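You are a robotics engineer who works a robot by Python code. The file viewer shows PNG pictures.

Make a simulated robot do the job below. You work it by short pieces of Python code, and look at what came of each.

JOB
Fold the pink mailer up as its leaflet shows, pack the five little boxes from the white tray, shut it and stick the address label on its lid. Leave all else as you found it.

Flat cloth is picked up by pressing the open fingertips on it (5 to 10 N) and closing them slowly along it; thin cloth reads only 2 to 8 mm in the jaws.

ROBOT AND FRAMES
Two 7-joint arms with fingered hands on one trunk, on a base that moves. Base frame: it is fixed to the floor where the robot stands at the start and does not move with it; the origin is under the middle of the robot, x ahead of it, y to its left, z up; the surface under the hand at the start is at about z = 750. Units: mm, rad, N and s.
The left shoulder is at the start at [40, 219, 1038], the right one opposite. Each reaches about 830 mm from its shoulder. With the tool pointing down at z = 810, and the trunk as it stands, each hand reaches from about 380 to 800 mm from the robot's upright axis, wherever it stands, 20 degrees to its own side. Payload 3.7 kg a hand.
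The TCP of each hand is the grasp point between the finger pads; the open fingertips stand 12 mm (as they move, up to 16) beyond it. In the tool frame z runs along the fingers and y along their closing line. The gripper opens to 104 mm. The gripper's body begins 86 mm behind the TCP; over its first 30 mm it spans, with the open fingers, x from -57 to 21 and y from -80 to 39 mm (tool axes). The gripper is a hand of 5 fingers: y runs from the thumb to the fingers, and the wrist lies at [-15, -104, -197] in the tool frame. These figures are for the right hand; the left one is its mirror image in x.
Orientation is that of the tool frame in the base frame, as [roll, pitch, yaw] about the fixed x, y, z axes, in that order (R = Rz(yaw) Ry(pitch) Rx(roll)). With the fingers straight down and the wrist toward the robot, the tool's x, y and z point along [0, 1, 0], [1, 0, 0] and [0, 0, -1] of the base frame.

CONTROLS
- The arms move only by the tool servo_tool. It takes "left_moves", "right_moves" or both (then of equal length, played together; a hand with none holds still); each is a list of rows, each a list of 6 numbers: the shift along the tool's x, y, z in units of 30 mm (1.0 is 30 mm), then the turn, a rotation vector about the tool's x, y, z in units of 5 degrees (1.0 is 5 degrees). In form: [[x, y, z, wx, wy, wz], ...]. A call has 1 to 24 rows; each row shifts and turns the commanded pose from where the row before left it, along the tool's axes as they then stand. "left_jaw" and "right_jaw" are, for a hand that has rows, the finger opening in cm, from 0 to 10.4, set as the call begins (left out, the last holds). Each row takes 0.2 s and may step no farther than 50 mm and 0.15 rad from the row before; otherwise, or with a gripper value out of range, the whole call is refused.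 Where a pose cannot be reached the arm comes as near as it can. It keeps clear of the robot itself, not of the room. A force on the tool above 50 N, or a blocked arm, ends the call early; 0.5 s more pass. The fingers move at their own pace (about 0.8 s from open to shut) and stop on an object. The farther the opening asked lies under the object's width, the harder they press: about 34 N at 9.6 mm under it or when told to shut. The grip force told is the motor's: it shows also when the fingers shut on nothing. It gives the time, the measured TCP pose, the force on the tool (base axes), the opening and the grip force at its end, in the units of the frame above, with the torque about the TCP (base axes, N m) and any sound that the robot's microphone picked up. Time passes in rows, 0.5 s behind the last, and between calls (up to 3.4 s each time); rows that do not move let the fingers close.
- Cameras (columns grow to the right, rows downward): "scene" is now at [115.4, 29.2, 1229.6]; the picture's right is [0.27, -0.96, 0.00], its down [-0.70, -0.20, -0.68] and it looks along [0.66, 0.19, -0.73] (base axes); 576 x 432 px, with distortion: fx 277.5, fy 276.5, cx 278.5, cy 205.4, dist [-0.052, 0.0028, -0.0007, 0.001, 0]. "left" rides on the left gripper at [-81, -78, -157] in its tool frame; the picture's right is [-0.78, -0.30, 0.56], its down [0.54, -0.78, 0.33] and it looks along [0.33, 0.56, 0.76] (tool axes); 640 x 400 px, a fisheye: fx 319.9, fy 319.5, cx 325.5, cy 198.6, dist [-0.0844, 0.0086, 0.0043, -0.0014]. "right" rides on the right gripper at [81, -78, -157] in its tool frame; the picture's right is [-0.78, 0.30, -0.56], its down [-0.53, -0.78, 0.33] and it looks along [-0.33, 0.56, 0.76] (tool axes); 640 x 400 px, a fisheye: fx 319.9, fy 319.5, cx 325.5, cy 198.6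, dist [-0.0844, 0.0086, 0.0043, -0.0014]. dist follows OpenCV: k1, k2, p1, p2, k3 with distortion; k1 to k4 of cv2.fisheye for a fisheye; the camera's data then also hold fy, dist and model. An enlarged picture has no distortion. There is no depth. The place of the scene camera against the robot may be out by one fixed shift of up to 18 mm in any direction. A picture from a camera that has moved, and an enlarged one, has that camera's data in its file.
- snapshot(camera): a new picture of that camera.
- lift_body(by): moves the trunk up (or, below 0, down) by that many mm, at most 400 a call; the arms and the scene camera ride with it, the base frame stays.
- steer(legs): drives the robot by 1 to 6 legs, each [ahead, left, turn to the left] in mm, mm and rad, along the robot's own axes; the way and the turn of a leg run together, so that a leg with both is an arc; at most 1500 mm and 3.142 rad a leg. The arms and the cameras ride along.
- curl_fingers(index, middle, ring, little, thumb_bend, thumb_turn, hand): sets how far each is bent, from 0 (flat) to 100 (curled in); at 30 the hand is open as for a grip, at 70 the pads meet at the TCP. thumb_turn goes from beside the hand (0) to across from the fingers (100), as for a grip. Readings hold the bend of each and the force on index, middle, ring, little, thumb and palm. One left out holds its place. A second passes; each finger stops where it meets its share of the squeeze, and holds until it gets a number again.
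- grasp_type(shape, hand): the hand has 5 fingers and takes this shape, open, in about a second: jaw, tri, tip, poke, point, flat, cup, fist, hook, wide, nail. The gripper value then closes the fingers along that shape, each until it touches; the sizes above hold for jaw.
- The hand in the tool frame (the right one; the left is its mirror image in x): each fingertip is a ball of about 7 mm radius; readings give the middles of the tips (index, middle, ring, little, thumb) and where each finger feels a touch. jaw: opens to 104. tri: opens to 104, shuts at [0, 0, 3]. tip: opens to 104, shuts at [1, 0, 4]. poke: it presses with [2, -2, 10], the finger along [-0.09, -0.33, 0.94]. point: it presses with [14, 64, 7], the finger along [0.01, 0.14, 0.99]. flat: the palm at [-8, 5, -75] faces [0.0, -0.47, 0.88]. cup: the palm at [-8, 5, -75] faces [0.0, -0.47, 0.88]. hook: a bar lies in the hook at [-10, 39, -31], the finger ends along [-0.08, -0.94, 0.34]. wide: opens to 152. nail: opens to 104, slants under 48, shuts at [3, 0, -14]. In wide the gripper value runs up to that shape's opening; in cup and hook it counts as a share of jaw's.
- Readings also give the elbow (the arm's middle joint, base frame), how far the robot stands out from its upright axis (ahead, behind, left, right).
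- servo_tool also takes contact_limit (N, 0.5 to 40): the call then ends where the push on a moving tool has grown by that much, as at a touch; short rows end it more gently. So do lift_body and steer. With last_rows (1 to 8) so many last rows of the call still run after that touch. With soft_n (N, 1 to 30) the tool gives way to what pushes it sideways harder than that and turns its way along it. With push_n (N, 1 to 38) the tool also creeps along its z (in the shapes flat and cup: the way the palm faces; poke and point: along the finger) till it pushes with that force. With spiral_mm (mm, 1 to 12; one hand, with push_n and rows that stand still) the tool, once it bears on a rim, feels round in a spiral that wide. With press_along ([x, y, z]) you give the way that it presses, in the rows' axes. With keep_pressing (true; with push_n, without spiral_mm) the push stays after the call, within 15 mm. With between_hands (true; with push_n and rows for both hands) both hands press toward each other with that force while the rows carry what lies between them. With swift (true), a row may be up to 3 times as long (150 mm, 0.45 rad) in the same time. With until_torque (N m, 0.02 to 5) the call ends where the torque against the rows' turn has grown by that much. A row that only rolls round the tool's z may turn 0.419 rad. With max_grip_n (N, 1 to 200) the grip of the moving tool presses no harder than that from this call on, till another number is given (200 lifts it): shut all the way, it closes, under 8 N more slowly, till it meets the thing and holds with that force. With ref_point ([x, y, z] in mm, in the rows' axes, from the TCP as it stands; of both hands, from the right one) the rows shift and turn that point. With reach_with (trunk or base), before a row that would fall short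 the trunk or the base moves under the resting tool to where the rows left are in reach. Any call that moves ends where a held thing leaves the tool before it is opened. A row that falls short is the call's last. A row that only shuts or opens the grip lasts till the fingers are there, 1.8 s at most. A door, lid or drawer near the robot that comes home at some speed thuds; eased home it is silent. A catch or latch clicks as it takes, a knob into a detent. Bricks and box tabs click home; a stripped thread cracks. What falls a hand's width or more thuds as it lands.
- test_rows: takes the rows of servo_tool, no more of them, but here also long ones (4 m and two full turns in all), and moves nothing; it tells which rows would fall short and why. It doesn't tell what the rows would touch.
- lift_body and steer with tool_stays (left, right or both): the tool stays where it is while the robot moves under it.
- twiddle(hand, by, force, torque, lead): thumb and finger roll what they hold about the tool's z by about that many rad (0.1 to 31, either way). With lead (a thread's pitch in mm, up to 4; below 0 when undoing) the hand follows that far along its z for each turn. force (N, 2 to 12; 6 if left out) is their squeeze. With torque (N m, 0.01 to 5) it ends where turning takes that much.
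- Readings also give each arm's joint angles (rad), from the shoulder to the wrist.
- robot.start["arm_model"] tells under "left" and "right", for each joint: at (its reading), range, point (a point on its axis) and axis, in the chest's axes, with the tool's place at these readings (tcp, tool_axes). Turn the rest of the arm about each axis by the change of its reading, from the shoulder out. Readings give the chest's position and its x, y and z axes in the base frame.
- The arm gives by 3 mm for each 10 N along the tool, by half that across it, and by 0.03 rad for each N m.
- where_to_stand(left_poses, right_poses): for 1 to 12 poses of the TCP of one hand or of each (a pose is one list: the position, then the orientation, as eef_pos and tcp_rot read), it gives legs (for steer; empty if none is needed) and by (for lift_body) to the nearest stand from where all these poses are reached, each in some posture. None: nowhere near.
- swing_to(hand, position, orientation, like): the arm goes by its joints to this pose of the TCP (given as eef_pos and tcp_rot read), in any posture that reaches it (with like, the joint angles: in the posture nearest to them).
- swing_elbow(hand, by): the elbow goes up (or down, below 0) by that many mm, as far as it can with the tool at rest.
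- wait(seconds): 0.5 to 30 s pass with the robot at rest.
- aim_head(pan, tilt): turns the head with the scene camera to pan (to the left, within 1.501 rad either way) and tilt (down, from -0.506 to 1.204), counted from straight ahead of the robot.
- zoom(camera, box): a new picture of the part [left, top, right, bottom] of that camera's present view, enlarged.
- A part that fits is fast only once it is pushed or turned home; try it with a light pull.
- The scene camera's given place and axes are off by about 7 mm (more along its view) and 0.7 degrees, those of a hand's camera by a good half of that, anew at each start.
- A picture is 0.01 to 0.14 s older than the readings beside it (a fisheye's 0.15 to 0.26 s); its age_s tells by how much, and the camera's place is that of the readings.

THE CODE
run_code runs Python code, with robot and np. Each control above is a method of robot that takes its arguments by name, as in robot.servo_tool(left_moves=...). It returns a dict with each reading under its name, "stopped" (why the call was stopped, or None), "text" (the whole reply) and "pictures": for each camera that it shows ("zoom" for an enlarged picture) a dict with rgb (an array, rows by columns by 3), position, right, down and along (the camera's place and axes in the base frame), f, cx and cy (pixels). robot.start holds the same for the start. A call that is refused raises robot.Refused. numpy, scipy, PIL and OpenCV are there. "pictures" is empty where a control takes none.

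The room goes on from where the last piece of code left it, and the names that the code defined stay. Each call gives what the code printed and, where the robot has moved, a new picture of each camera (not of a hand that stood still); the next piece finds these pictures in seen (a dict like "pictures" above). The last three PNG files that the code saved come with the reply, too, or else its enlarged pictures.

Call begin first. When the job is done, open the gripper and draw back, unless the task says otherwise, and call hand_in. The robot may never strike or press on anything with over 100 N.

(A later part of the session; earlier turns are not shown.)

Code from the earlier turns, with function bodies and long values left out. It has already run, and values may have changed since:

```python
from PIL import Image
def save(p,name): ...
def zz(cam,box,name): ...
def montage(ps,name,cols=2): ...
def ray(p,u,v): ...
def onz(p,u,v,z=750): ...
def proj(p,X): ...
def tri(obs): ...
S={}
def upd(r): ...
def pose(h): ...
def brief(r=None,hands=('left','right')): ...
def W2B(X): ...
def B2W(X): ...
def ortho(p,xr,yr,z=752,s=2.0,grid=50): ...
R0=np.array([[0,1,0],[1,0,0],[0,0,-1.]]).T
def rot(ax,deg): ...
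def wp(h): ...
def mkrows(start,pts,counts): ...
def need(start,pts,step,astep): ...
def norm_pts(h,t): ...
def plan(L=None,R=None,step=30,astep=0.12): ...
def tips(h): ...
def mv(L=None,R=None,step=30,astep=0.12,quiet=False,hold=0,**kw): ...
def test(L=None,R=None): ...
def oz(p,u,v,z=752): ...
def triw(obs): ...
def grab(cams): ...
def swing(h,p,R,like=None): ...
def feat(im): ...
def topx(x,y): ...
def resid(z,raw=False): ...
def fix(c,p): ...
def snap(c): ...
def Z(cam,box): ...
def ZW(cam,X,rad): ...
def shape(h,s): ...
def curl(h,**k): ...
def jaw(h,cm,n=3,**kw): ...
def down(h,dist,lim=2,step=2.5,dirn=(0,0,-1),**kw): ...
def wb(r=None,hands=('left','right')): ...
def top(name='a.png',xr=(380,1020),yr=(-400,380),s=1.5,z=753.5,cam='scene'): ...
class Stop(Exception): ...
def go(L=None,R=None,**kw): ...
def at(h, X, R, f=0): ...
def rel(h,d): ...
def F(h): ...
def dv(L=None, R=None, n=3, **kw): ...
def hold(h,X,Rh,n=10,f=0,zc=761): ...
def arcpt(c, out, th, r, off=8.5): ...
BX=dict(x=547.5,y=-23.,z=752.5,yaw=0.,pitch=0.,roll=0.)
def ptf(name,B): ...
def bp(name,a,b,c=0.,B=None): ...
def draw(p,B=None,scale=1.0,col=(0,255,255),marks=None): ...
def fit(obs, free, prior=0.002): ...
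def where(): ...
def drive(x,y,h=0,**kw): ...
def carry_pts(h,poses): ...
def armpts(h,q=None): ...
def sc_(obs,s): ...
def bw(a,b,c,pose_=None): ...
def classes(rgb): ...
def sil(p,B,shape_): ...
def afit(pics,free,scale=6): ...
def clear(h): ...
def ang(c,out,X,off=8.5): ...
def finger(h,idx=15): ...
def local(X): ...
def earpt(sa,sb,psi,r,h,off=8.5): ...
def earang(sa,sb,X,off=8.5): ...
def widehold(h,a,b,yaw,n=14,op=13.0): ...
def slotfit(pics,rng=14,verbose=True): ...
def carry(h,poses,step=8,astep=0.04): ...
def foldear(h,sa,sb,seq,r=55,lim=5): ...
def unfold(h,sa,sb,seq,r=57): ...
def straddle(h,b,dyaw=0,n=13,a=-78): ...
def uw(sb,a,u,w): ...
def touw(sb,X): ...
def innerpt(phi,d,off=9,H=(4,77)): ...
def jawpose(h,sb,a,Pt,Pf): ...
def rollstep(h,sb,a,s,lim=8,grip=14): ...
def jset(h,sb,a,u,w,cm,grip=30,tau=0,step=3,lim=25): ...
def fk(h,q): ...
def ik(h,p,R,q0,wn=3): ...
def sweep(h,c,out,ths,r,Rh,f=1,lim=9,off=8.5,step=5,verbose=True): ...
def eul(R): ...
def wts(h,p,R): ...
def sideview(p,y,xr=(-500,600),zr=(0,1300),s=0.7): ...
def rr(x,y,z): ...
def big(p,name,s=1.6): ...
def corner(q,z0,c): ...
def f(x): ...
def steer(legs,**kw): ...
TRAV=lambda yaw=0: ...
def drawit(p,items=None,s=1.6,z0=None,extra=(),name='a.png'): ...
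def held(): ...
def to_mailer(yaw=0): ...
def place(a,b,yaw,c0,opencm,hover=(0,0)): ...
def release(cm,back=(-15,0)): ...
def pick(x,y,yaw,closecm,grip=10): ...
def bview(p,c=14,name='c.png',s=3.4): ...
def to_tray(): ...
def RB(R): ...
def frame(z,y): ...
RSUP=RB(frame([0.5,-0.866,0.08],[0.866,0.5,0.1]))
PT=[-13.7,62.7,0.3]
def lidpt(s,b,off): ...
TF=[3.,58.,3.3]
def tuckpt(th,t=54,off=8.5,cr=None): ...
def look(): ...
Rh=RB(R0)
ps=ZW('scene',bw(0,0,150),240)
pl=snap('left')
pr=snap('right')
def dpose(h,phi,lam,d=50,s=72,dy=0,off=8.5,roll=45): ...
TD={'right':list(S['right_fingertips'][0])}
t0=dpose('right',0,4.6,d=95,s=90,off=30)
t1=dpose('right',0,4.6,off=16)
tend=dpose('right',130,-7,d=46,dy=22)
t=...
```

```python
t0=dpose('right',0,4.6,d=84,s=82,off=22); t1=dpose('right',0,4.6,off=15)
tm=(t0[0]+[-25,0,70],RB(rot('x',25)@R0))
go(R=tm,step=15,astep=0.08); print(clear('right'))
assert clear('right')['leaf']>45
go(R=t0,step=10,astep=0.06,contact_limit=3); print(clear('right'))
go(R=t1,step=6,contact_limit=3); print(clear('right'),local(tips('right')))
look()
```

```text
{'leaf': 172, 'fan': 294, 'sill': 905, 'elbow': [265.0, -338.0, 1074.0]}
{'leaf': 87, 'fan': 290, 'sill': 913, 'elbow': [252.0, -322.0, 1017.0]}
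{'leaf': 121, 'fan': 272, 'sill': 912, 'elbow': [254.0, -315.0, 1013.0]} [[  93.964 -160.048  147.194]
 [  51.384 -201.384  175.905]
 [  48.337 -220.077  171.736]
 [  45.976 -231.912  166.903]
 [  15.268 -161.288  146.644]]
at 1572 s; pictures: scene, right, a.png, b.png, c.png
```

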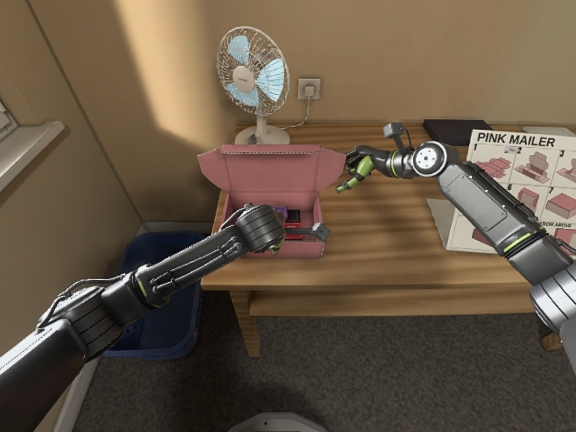

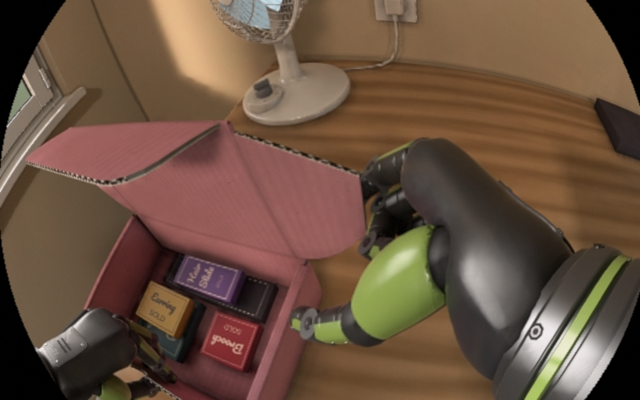

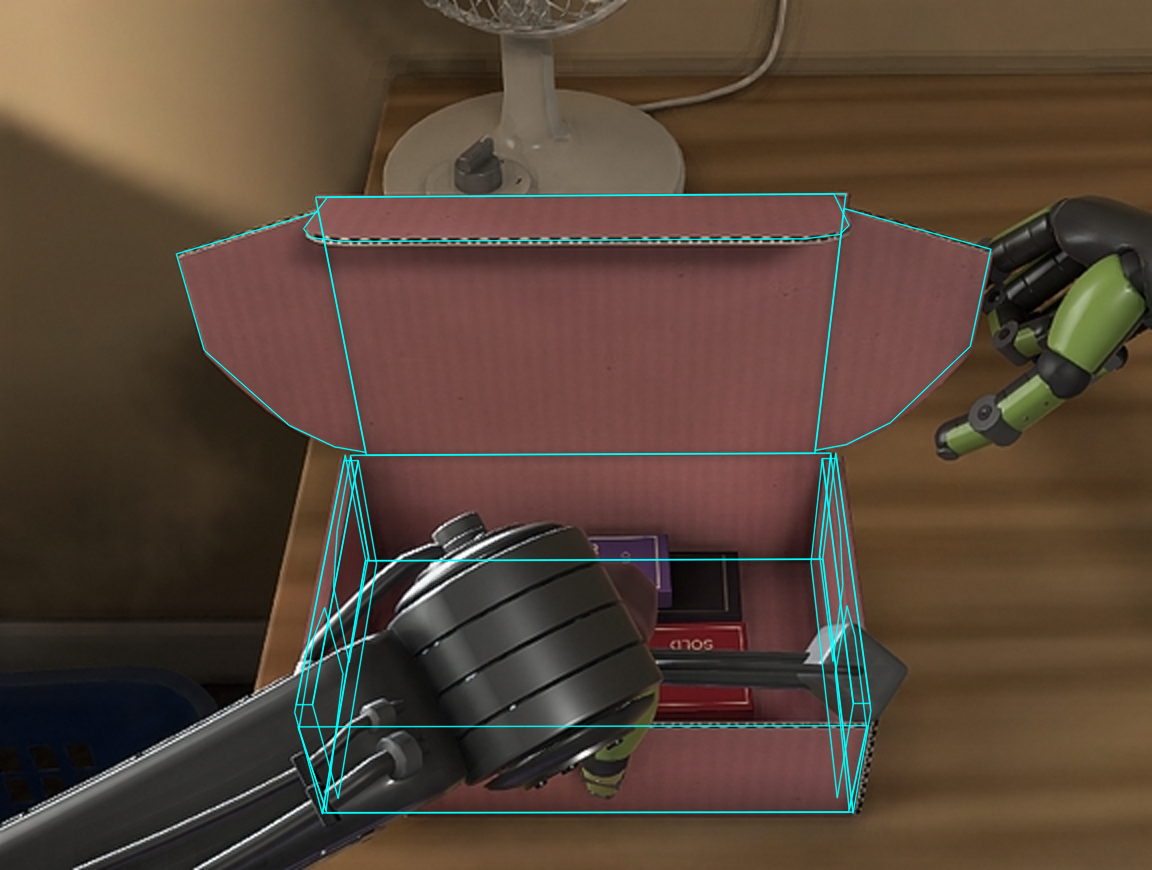

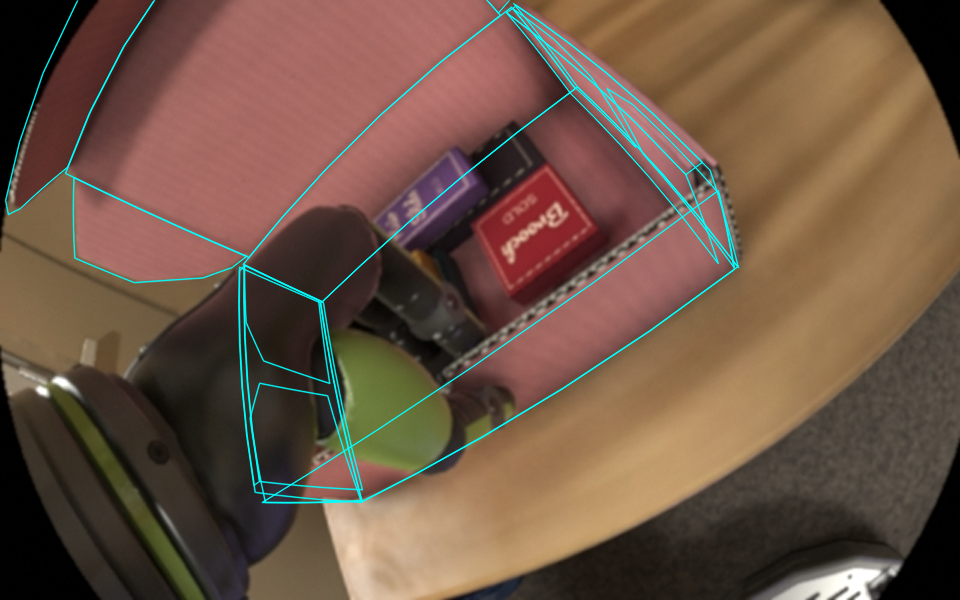

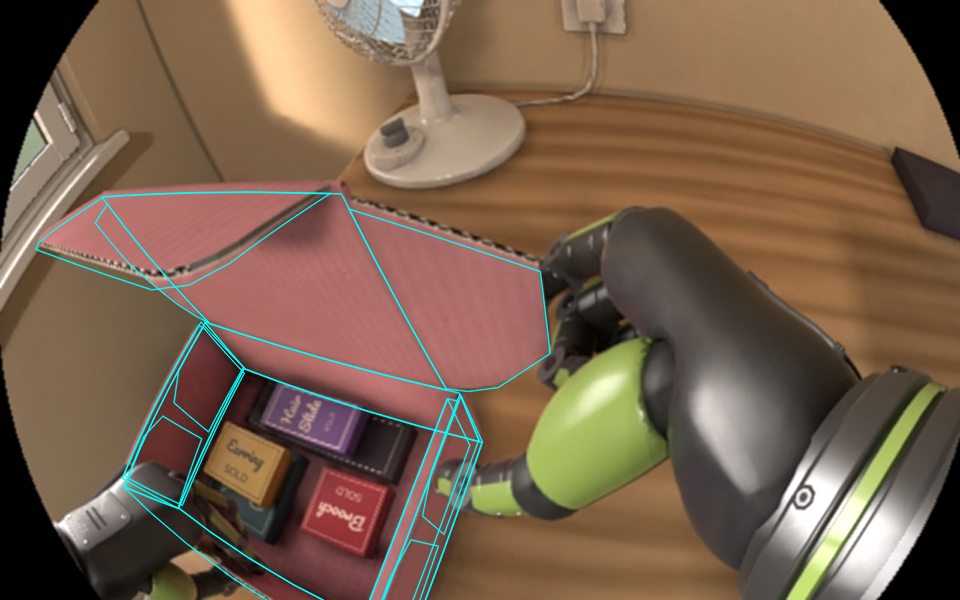

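```python
def dstep(h,phi,lam,**k):
    o='left' if h=='right' else 'right'
    r=mv(**{h[0].upper():dpose(h,phi,lam,**k)},step=4,astep=0.05,contact_limit=8,quiet=True,hold=1)
    print(phi,np.round(F(h),1),S[h+'_finger forces'],'o',np.round(F(o),1),S[o+'_finger forces'],r['stopped'],'REACH' if 'out of reach' in r['text'] else '')
    BX['dR' if h=='right' else 'dL']=phi; BX['lid']=lam
    if r['stopped']: raise Stop(r['stopped'])
for phi,lam in ((0,5),(10,12),(22,19),(45,16)): dstep('right',phi,lam,d=52)
look()
```

```text
0 [ 0.7 -0.1 -0.4] [0.5, 0.0, 0.0, 0.0, 0.0, 0.1] o [ 0.3 -1.6  1.8] [16.6, 7.8, 1.3, 1.2, 26.5, 0.0] None 
10 [ 1.6  0.4 -1. ] [1.6, 0.1, 0.0, 0.0, 0.0, 0.1] o [-1.7 -1.9  3.6] [15.9, 7.6, 1.3, 1.2, 27.3, 0.1] None 
22 [1.6 0.6 1.3] [2.1, 0.0, 0.0, 0.0, 0.2, 0.0] o [-1.3 -0.9  2.9] [16.0, 7.8, 1.4, 1.2, 27.2, 0.0] None 
45 [ 2.9 -1.6 -0.8] [3.0, 0.1, 0.0, 0.0, 0.0, 0.1] o [-3.5  0.1  2.8] [17.0, 5.5, 1.5, 1.2, 27.5, 0.0] None
at 1578 s; pictures: scene, right, a.png, b.png, c.png
```

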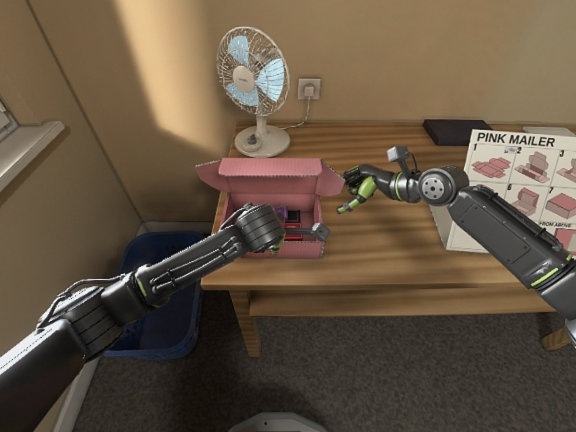

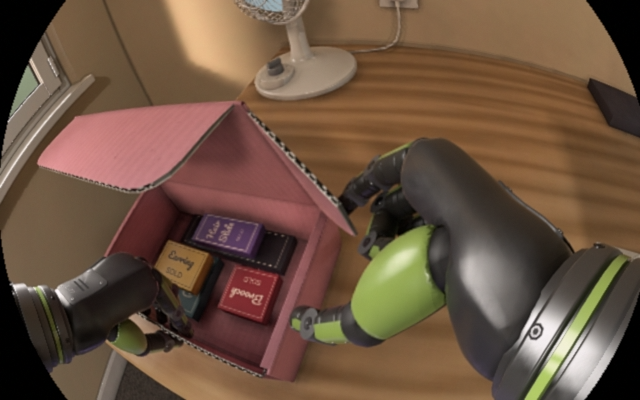

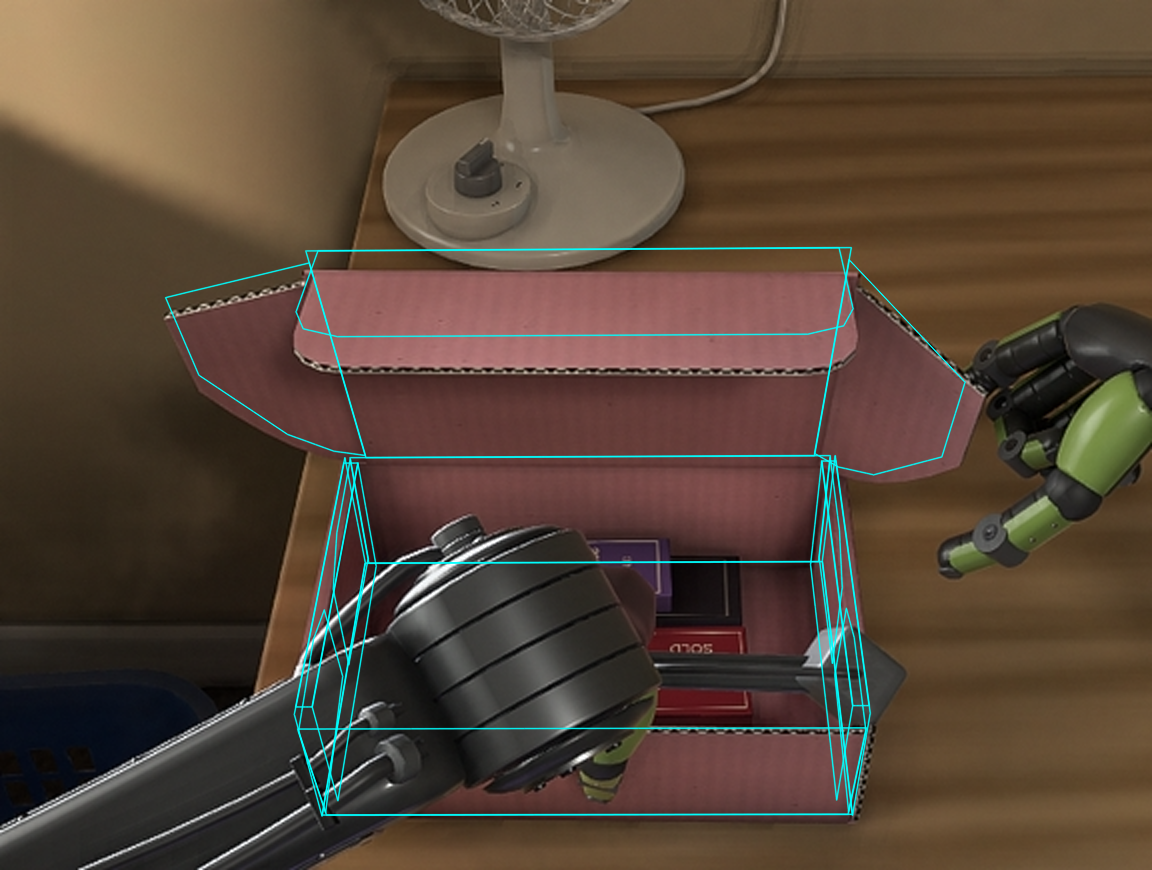

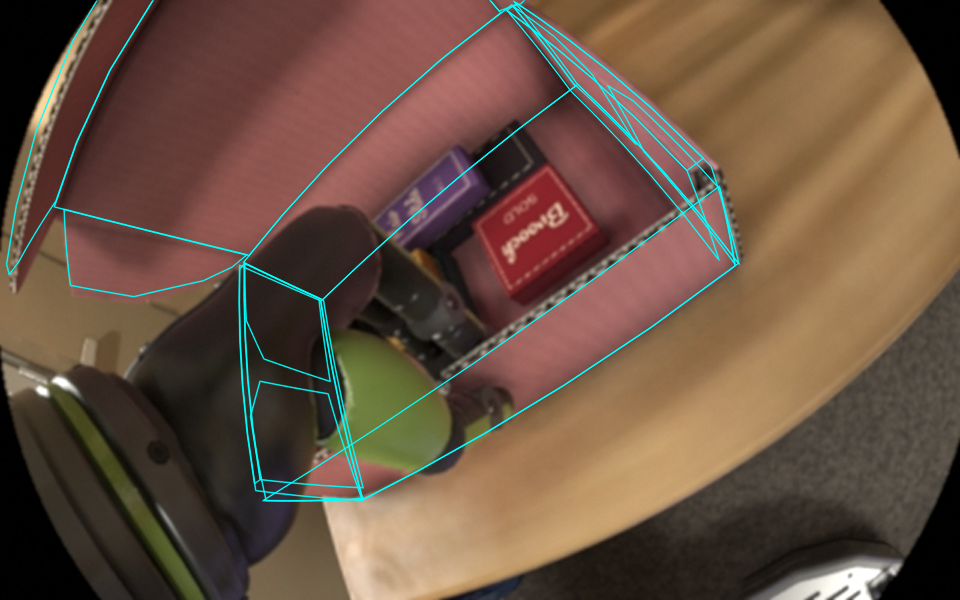

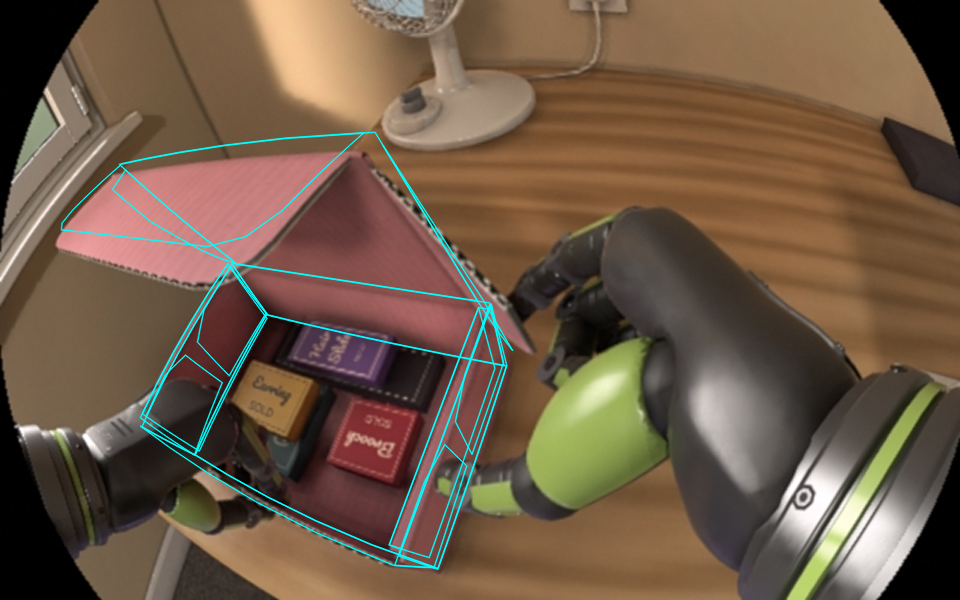

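```python
for phi,lam in ((60,15),(75,12),(92,8)): dstep('right',phi,lam,d=50)
look()
```

```text
60 [ 1.3 -2.6  1.3] [2.7, 0.1, 0.1, 0.0, 0.1, 0.0] o [-1.4  1.3  2.5] [17.0, 6.0, 1.6, 1.3, 27.5, 0.1] None 
75 [ 1.1 -2.8  0.1] [2.7, 0.1, 0.0, 0.1, 0.0, 0.0] o [-1.2  0.6  3.5] [16.2, 6.1, 1.5, 1.3, 26.5, 0.0] None 
92 [ 0.8 -2.6 -0.4] [2.3, 0.1, 0.0, 0.1, 0.1, 0.0] o [0.1 1.1 2.5] [16.7, 6.4, 1.4, 1.0, 25.6, 0.0] None
at 1583 s; pictures: scene, right, a.png, b.png, c.png
```

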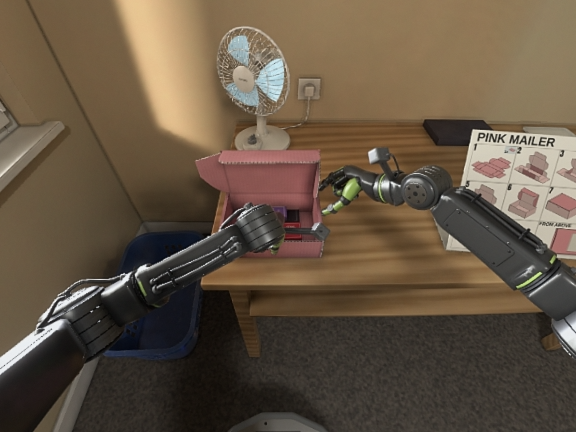

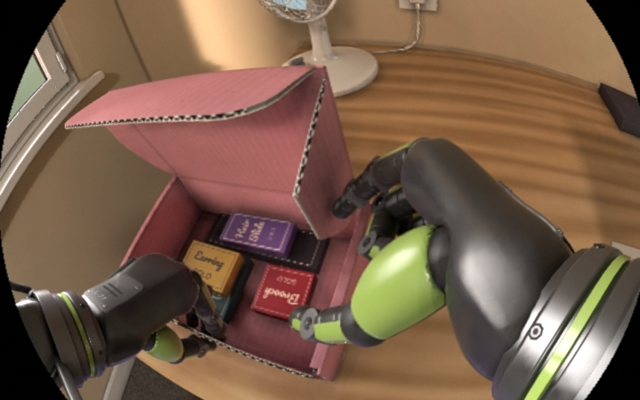

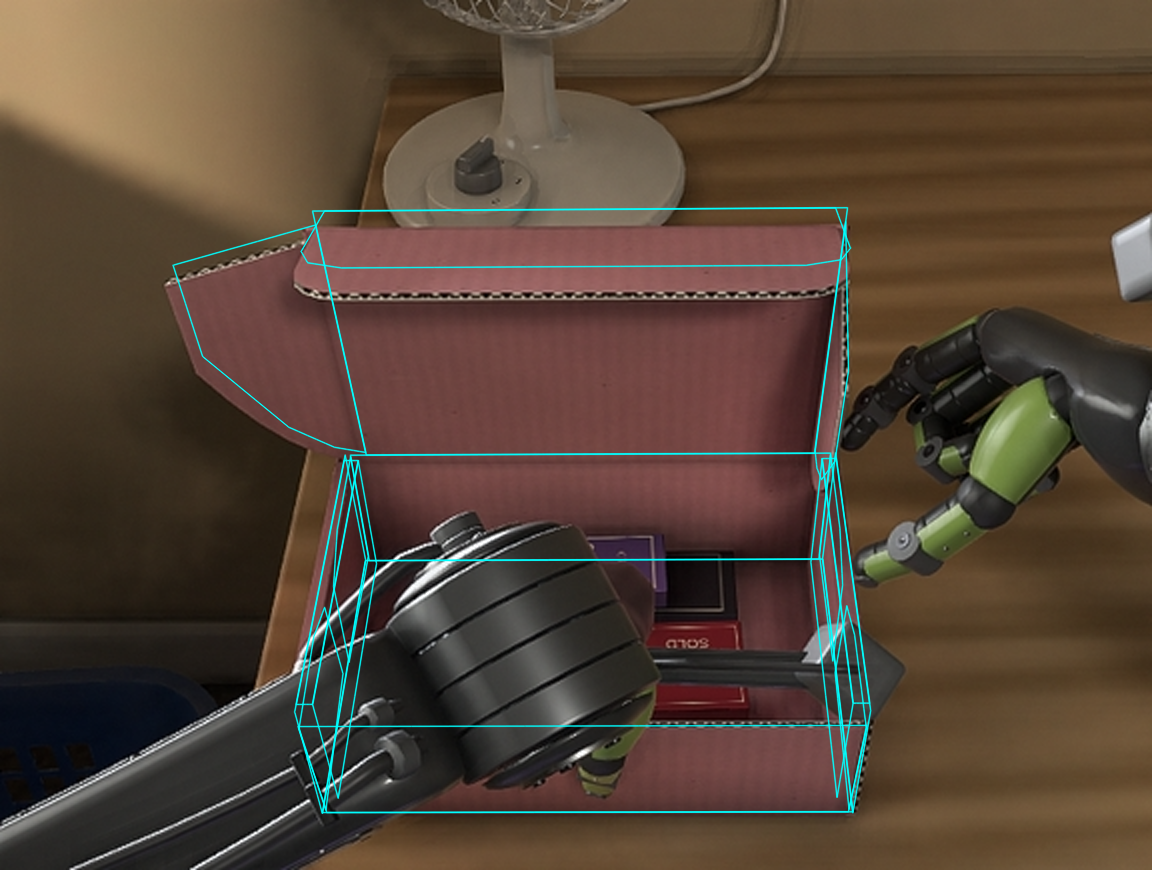

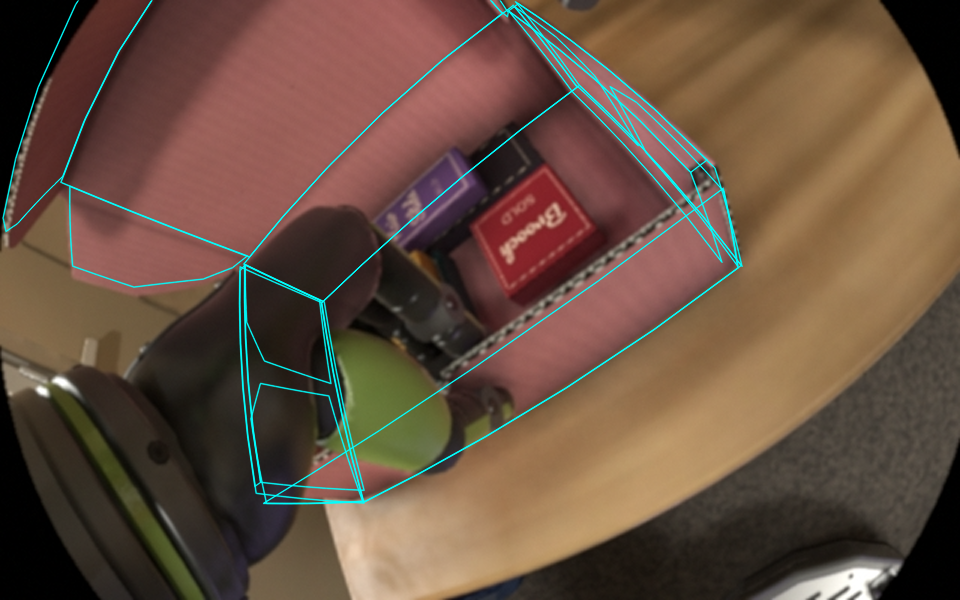

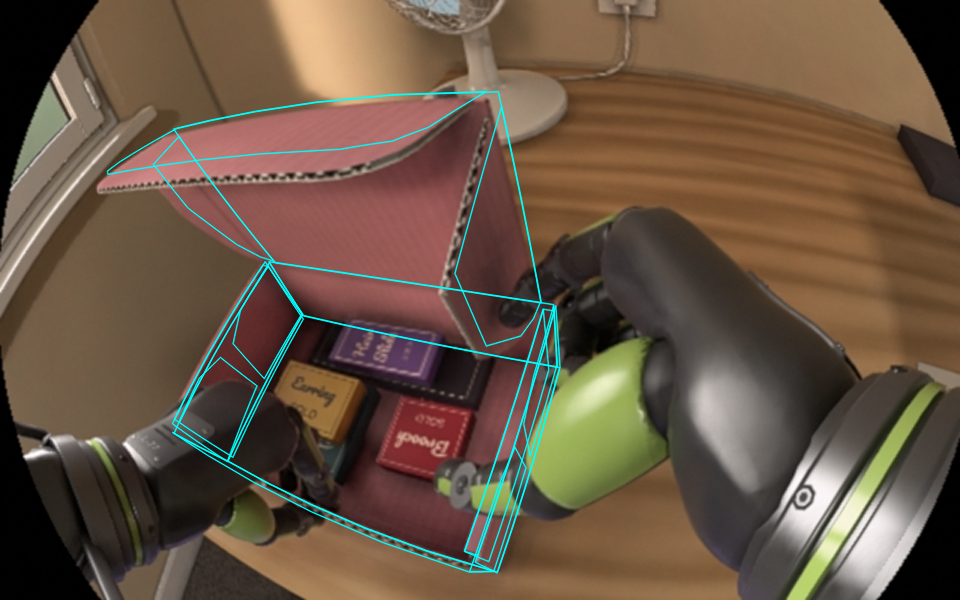

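```python
for phi,lam,dy in ((105,7,4),(118,3,10),(130,0,15)): dstep('right',phi,lam,d=47,dy=dy)
look()
```

```text
105 [-0.8 -2.1 -0.4] [1.8, 0.0, 0.0, 0.0, 0.0, 0.0] o [0.  2.4 3. ] [17.2, 5.5, 1.4, 0.9, 24.7, 0.0] None 
118 [-1.3 -1.3  0. ] [2.0, 0.1, 0.0, 0.0, 0.0, 0.0] o [1.1 1.2 2. ] [17.1, 6.8, 1.1, 0.8, 24.6, 0.1] None 
130 [-0.8 -2.3  1. ] [2.5, 0.0, 0.0, 0.0, 0.0, 0.0] o [1.3 0.1 2.8] [18.6, 6.2, 0.6, 0.0, 23.9, 0.0] None
at 1587 s; pictures: scene, right, a.png, b.png, c.png
```

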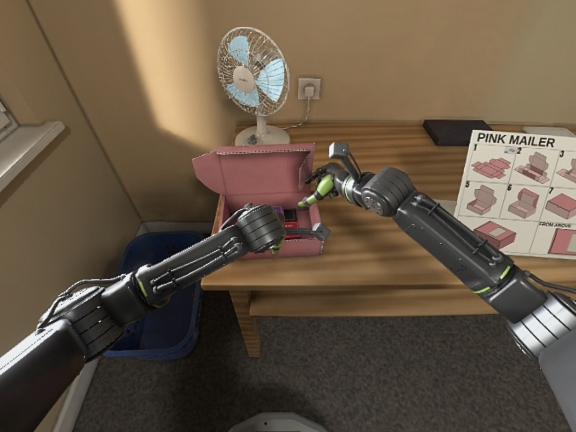

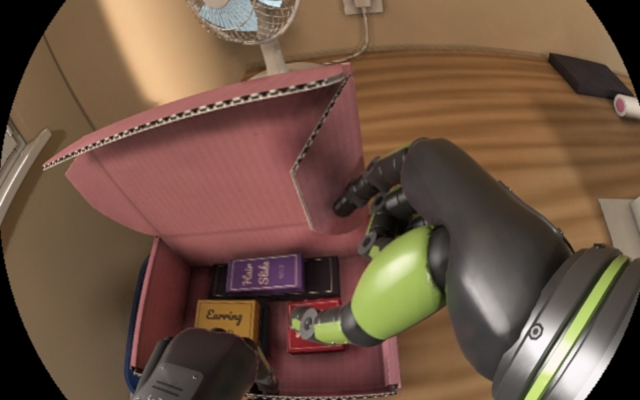

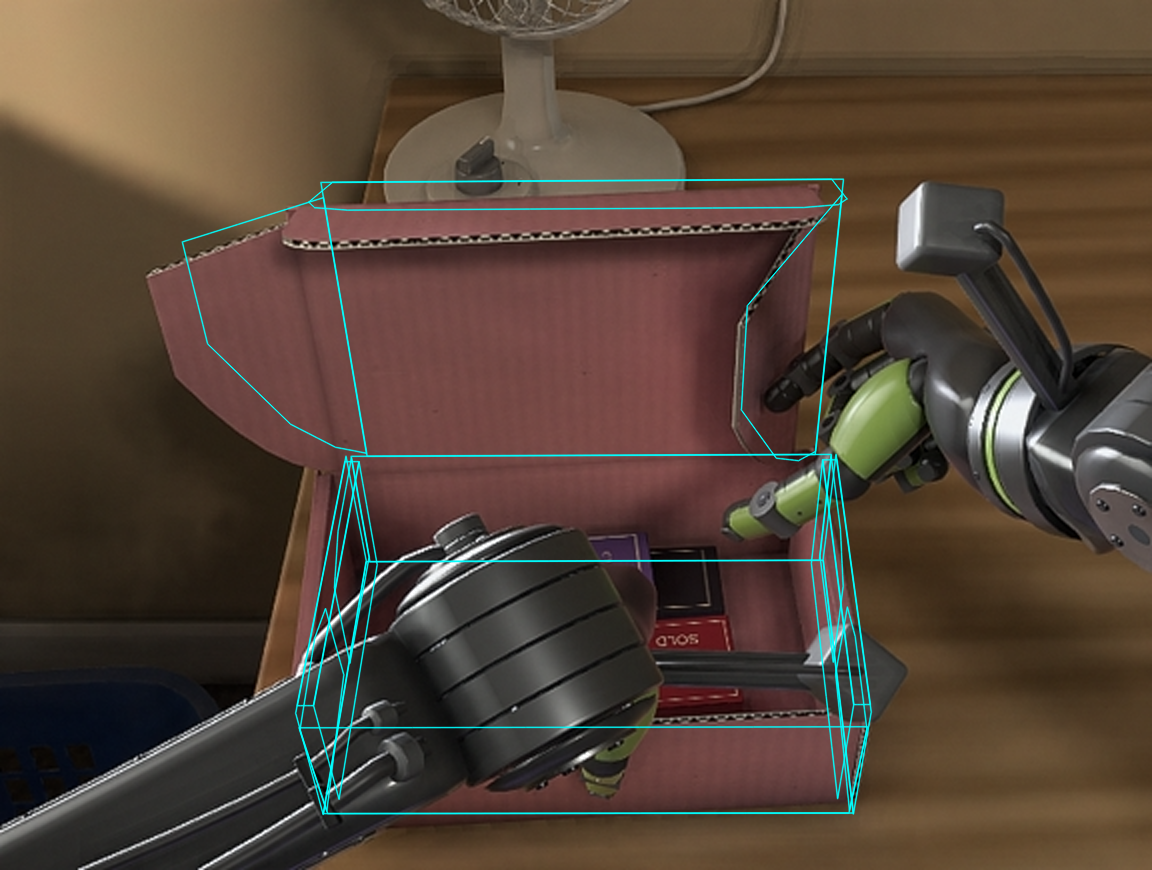

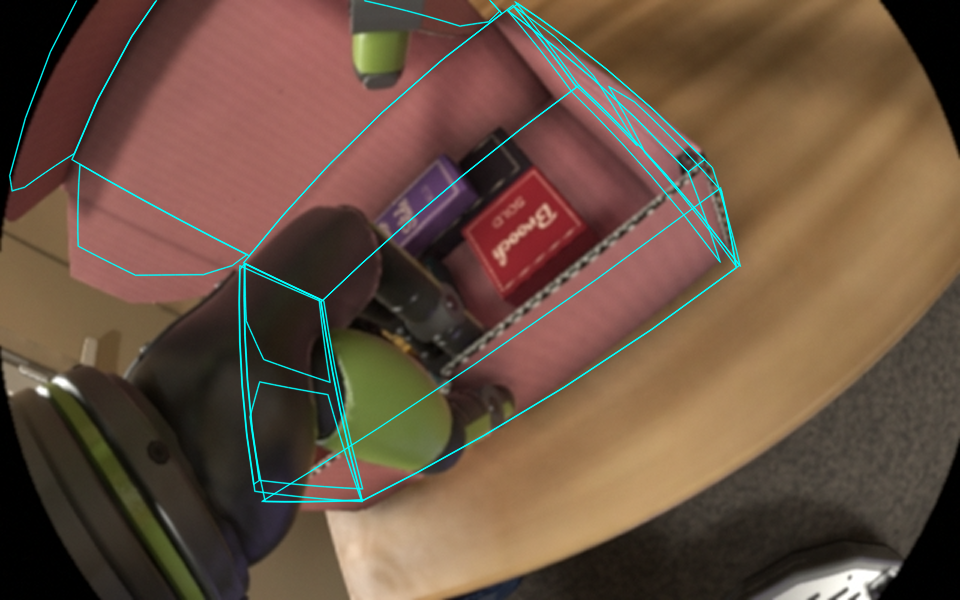

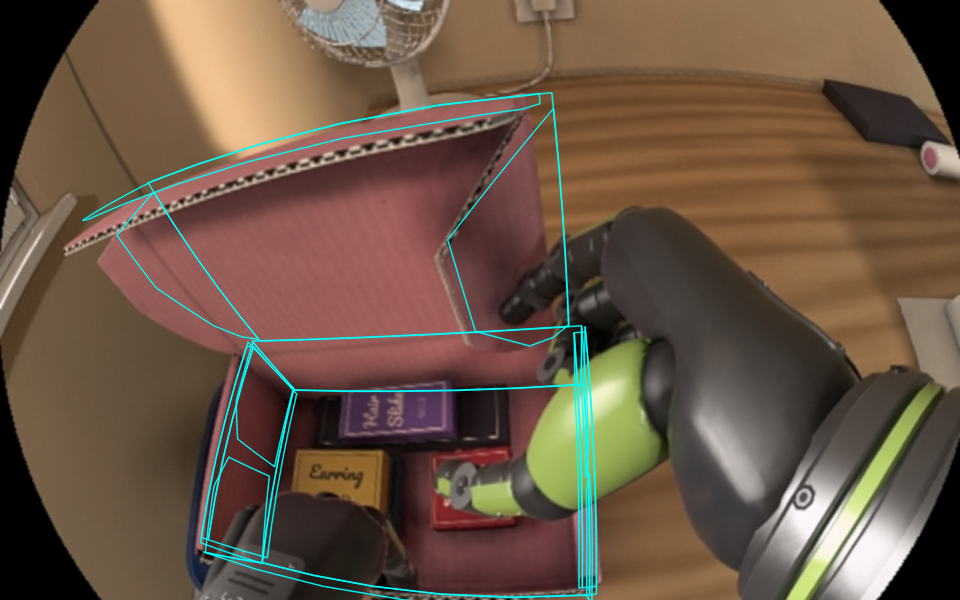

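```python
ps=ZW('scene',bw(0,0,160),240); pl=snap('left'); pr=snap('right')
obs=sc_([(ps,148,275,'dL',280,178),(ps,289,211,'lid',309.5,112),(ps,819,187,'lid',309.5,-112),(ps,738,326,'dR',280,-178),(ps,735,425,'dR',224,-178),(ps,330,470,'B',154,113),(ps,852,803,'base',-80,-123)],2)+sc_([(pr,438,258,'dR',280,-178),(pr,466,337,'dR',224,-178),(pr,98,262,'dL',280,178),(pr,238,352,'B',154,114),(pl,728,255,'base',-80,-123)],1.5)
fit(obs,['x','y','yaw','lid','dR'])
jaw('left',0,n=3,max_grip_n=45); print(S['left_finger forces'])
for phi,lam,dy in ((BX['dR']+2,BX['lid'],15),(128,BX['lid']-2,17),(137,BX['lid']-4,19)): dstep('right',phi,lam,d=54,dy=dy,s=76)
look()
```

```text
{'x': 583.3, 'y': 98.5, 'yaw': 3.4, 'lid': 3.4, 'dR': 124.8} res [2.1 1.9 2.4 1.2 1.8 3.7 1.  1.7 3.2 2.7 3.4 1.6]
[21.4, 9.0, 0.8, 0.0, 30.1, 0.0]
126.84052785435495 [-0.5 -2.  -0.4] [1.7, 0.0, 0.1, 0.0, 0.1, 0.0] o [0.6 2.  2.2] [21.5, 8.2, 0.6, 0.0, 29.7, 0.0] None 
128 [-1.4 -1.3  0.8] [1.8, 0.1, 0.1, 0.1, 0.0, 0.1] o [1.9 1.4 1.2] [22.0, 7.7, 0.8, 0.0, 29.1, 0.0] None 
137 [-1.4 -2.7  1.1] [2.1, 0.0, 0.1, 0.0, 0.1, 0.1] o [ 2.3 -0.8  1.6] [22.1, 8.8, 0.7, 0.0, 30.1, 0.0] None
at 1592 s; pictures: scene, right, a.png, b.png, c.png
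```

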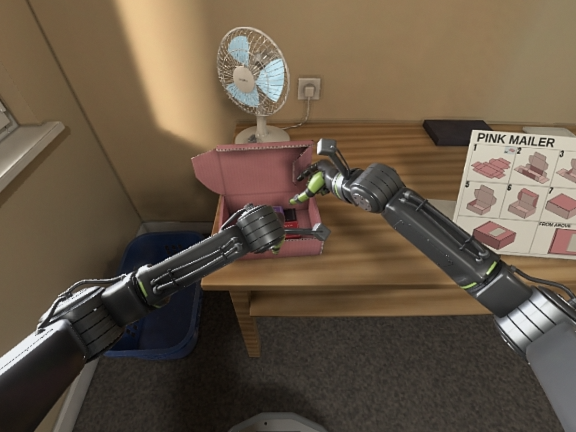

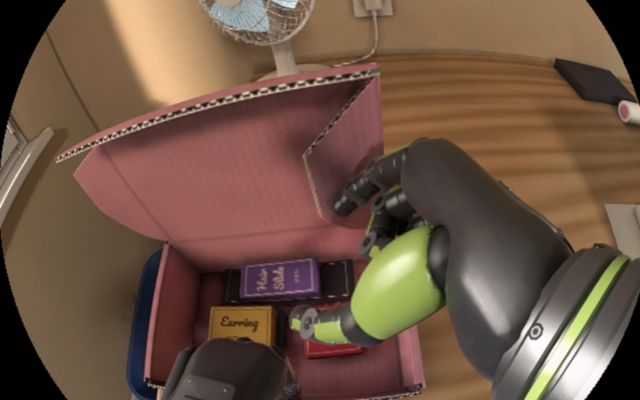

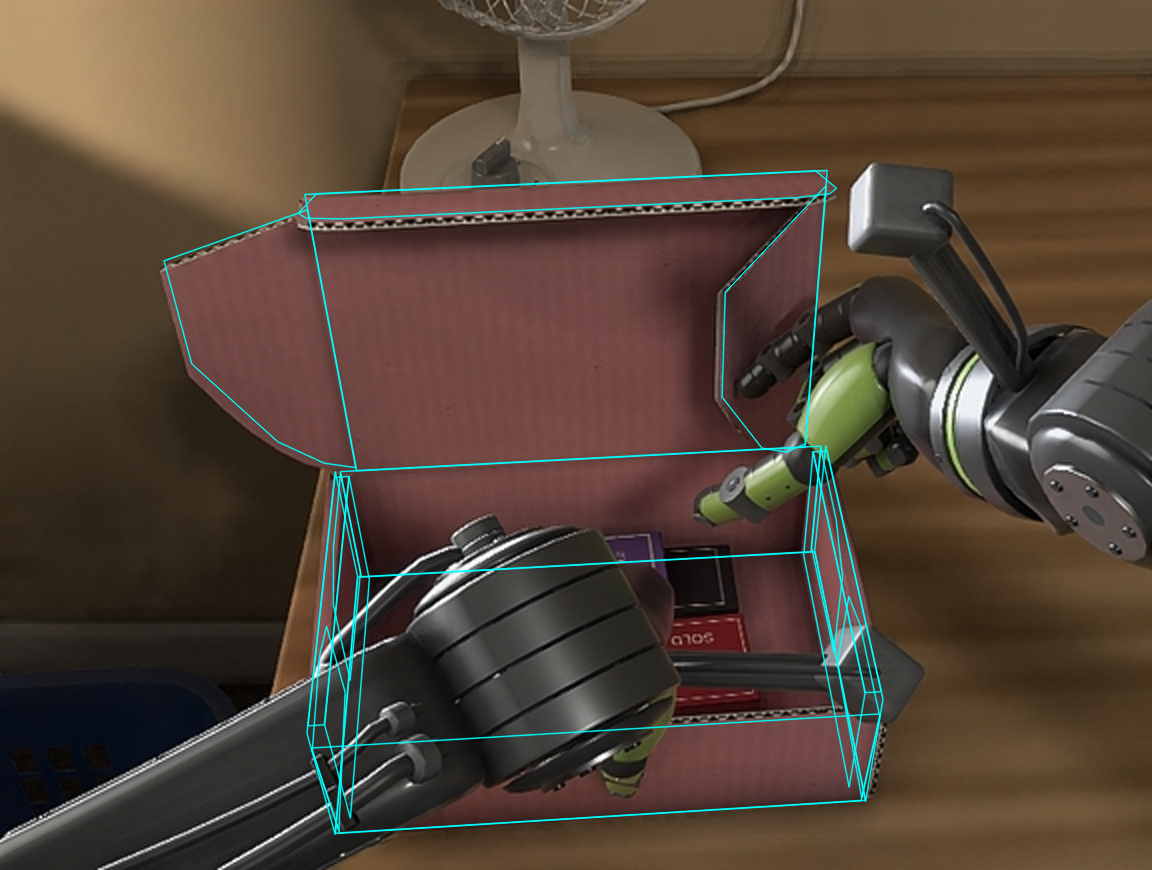

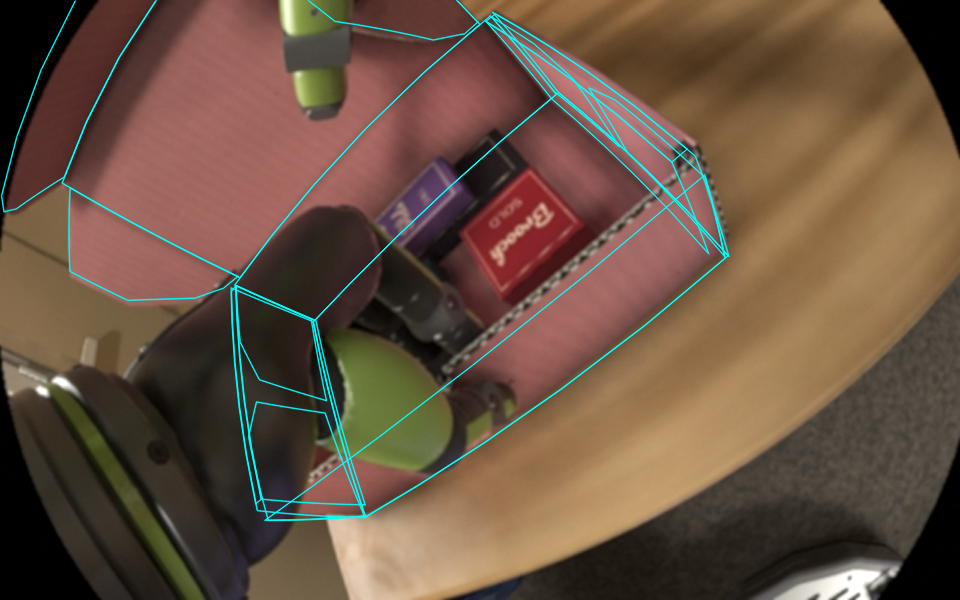

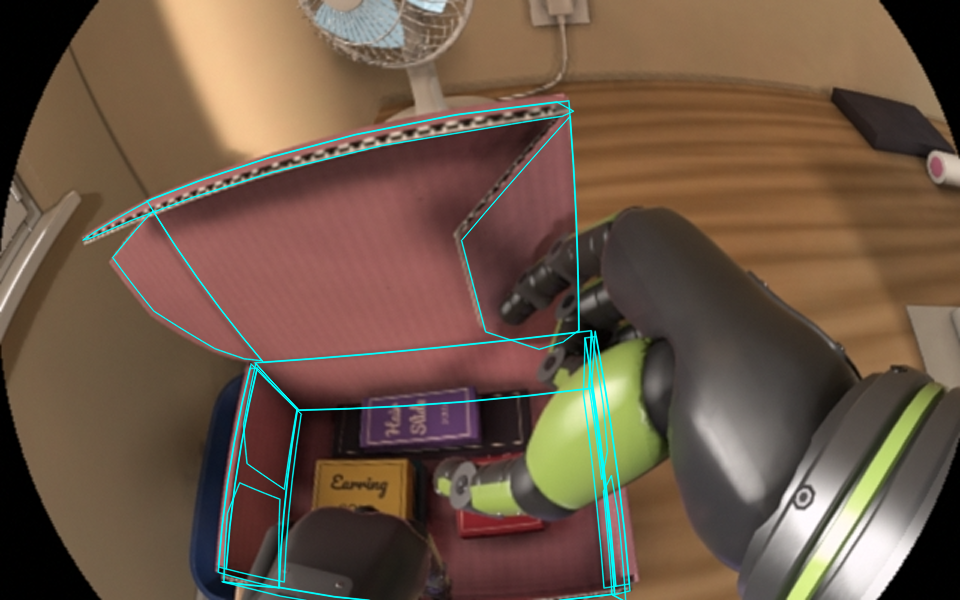

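```python
for phi,lam,dy in ((120,3,12),(100,5,5),(80,6,0),(65,6,0)): dstep('right',phi,lam,d=50,dy=dy,s=76,off=11)
go(R=rel('right',[-30,-25,40]),step=10); print(clear('right'))
BX.update(dR=90,lid=6,yaw=1,y=95,x=584.5); robot.wait(seconds=0.5)
ps=ZW('scene',bw(0,0,160),240); pl=snap('left'); pr=snap('right'); afit([ps,pr],['x','y','yaw','lid','dR','tuck'])
Image.fromarray(draw(ps,scale=2)).save('a.png'); Image.fromarray(draw(pr,scale=1.5)).save('c.png')
big(ZW('right',bw(70,-112,85),45),'b.png',1.4)
```

```text
120 [ 0.5 -1.  -0.9] [0.7, 0.0, 0.0, 0.0, 0.1, 0.0] o [0.3 0.2 1.8] [22.2, 7.7, 1.6, 0.1, 30.5, 0.1] None 
100 [-0.1  0.7  0. ] [0.0, 0.0, 0.1, 0.0, 0.1, 0.0] o [0.8 0.8 2.7] [21.3, 10.8, 1.6, 0.1, 31.8, 0.0] None 
80 [-0.3 -2.1  0.5] [0.0, 0.0, 0.1, 0.0, 0.0, 0.0] o [0.8 0.9 1.1] [20.7, 11.1, 1.3, 0.0, 31.9, 0.0] None 
65 [-0.  -0.8 -0.3] [0.1, 0.0, 0.0, 0.1, 0.0, 0.0] o [0.4 0.6 2.6] [21.5, 6.2, 2.5, 0.0, 29.7, 0.0] None 
{'leaf': 157, 'fan': 330, 'sill': 913, 'elbow': [210.0, -368.0, 1025.0]}
{'x': 585.1, 'y': 96.9, 'yaw': 4.5, 'lid': 5.2, 'dR': 103.5, 'tuck': 65.9} cost 12196
at 1601 s; pictures: scene, right, a.png, c.png, b.png
```

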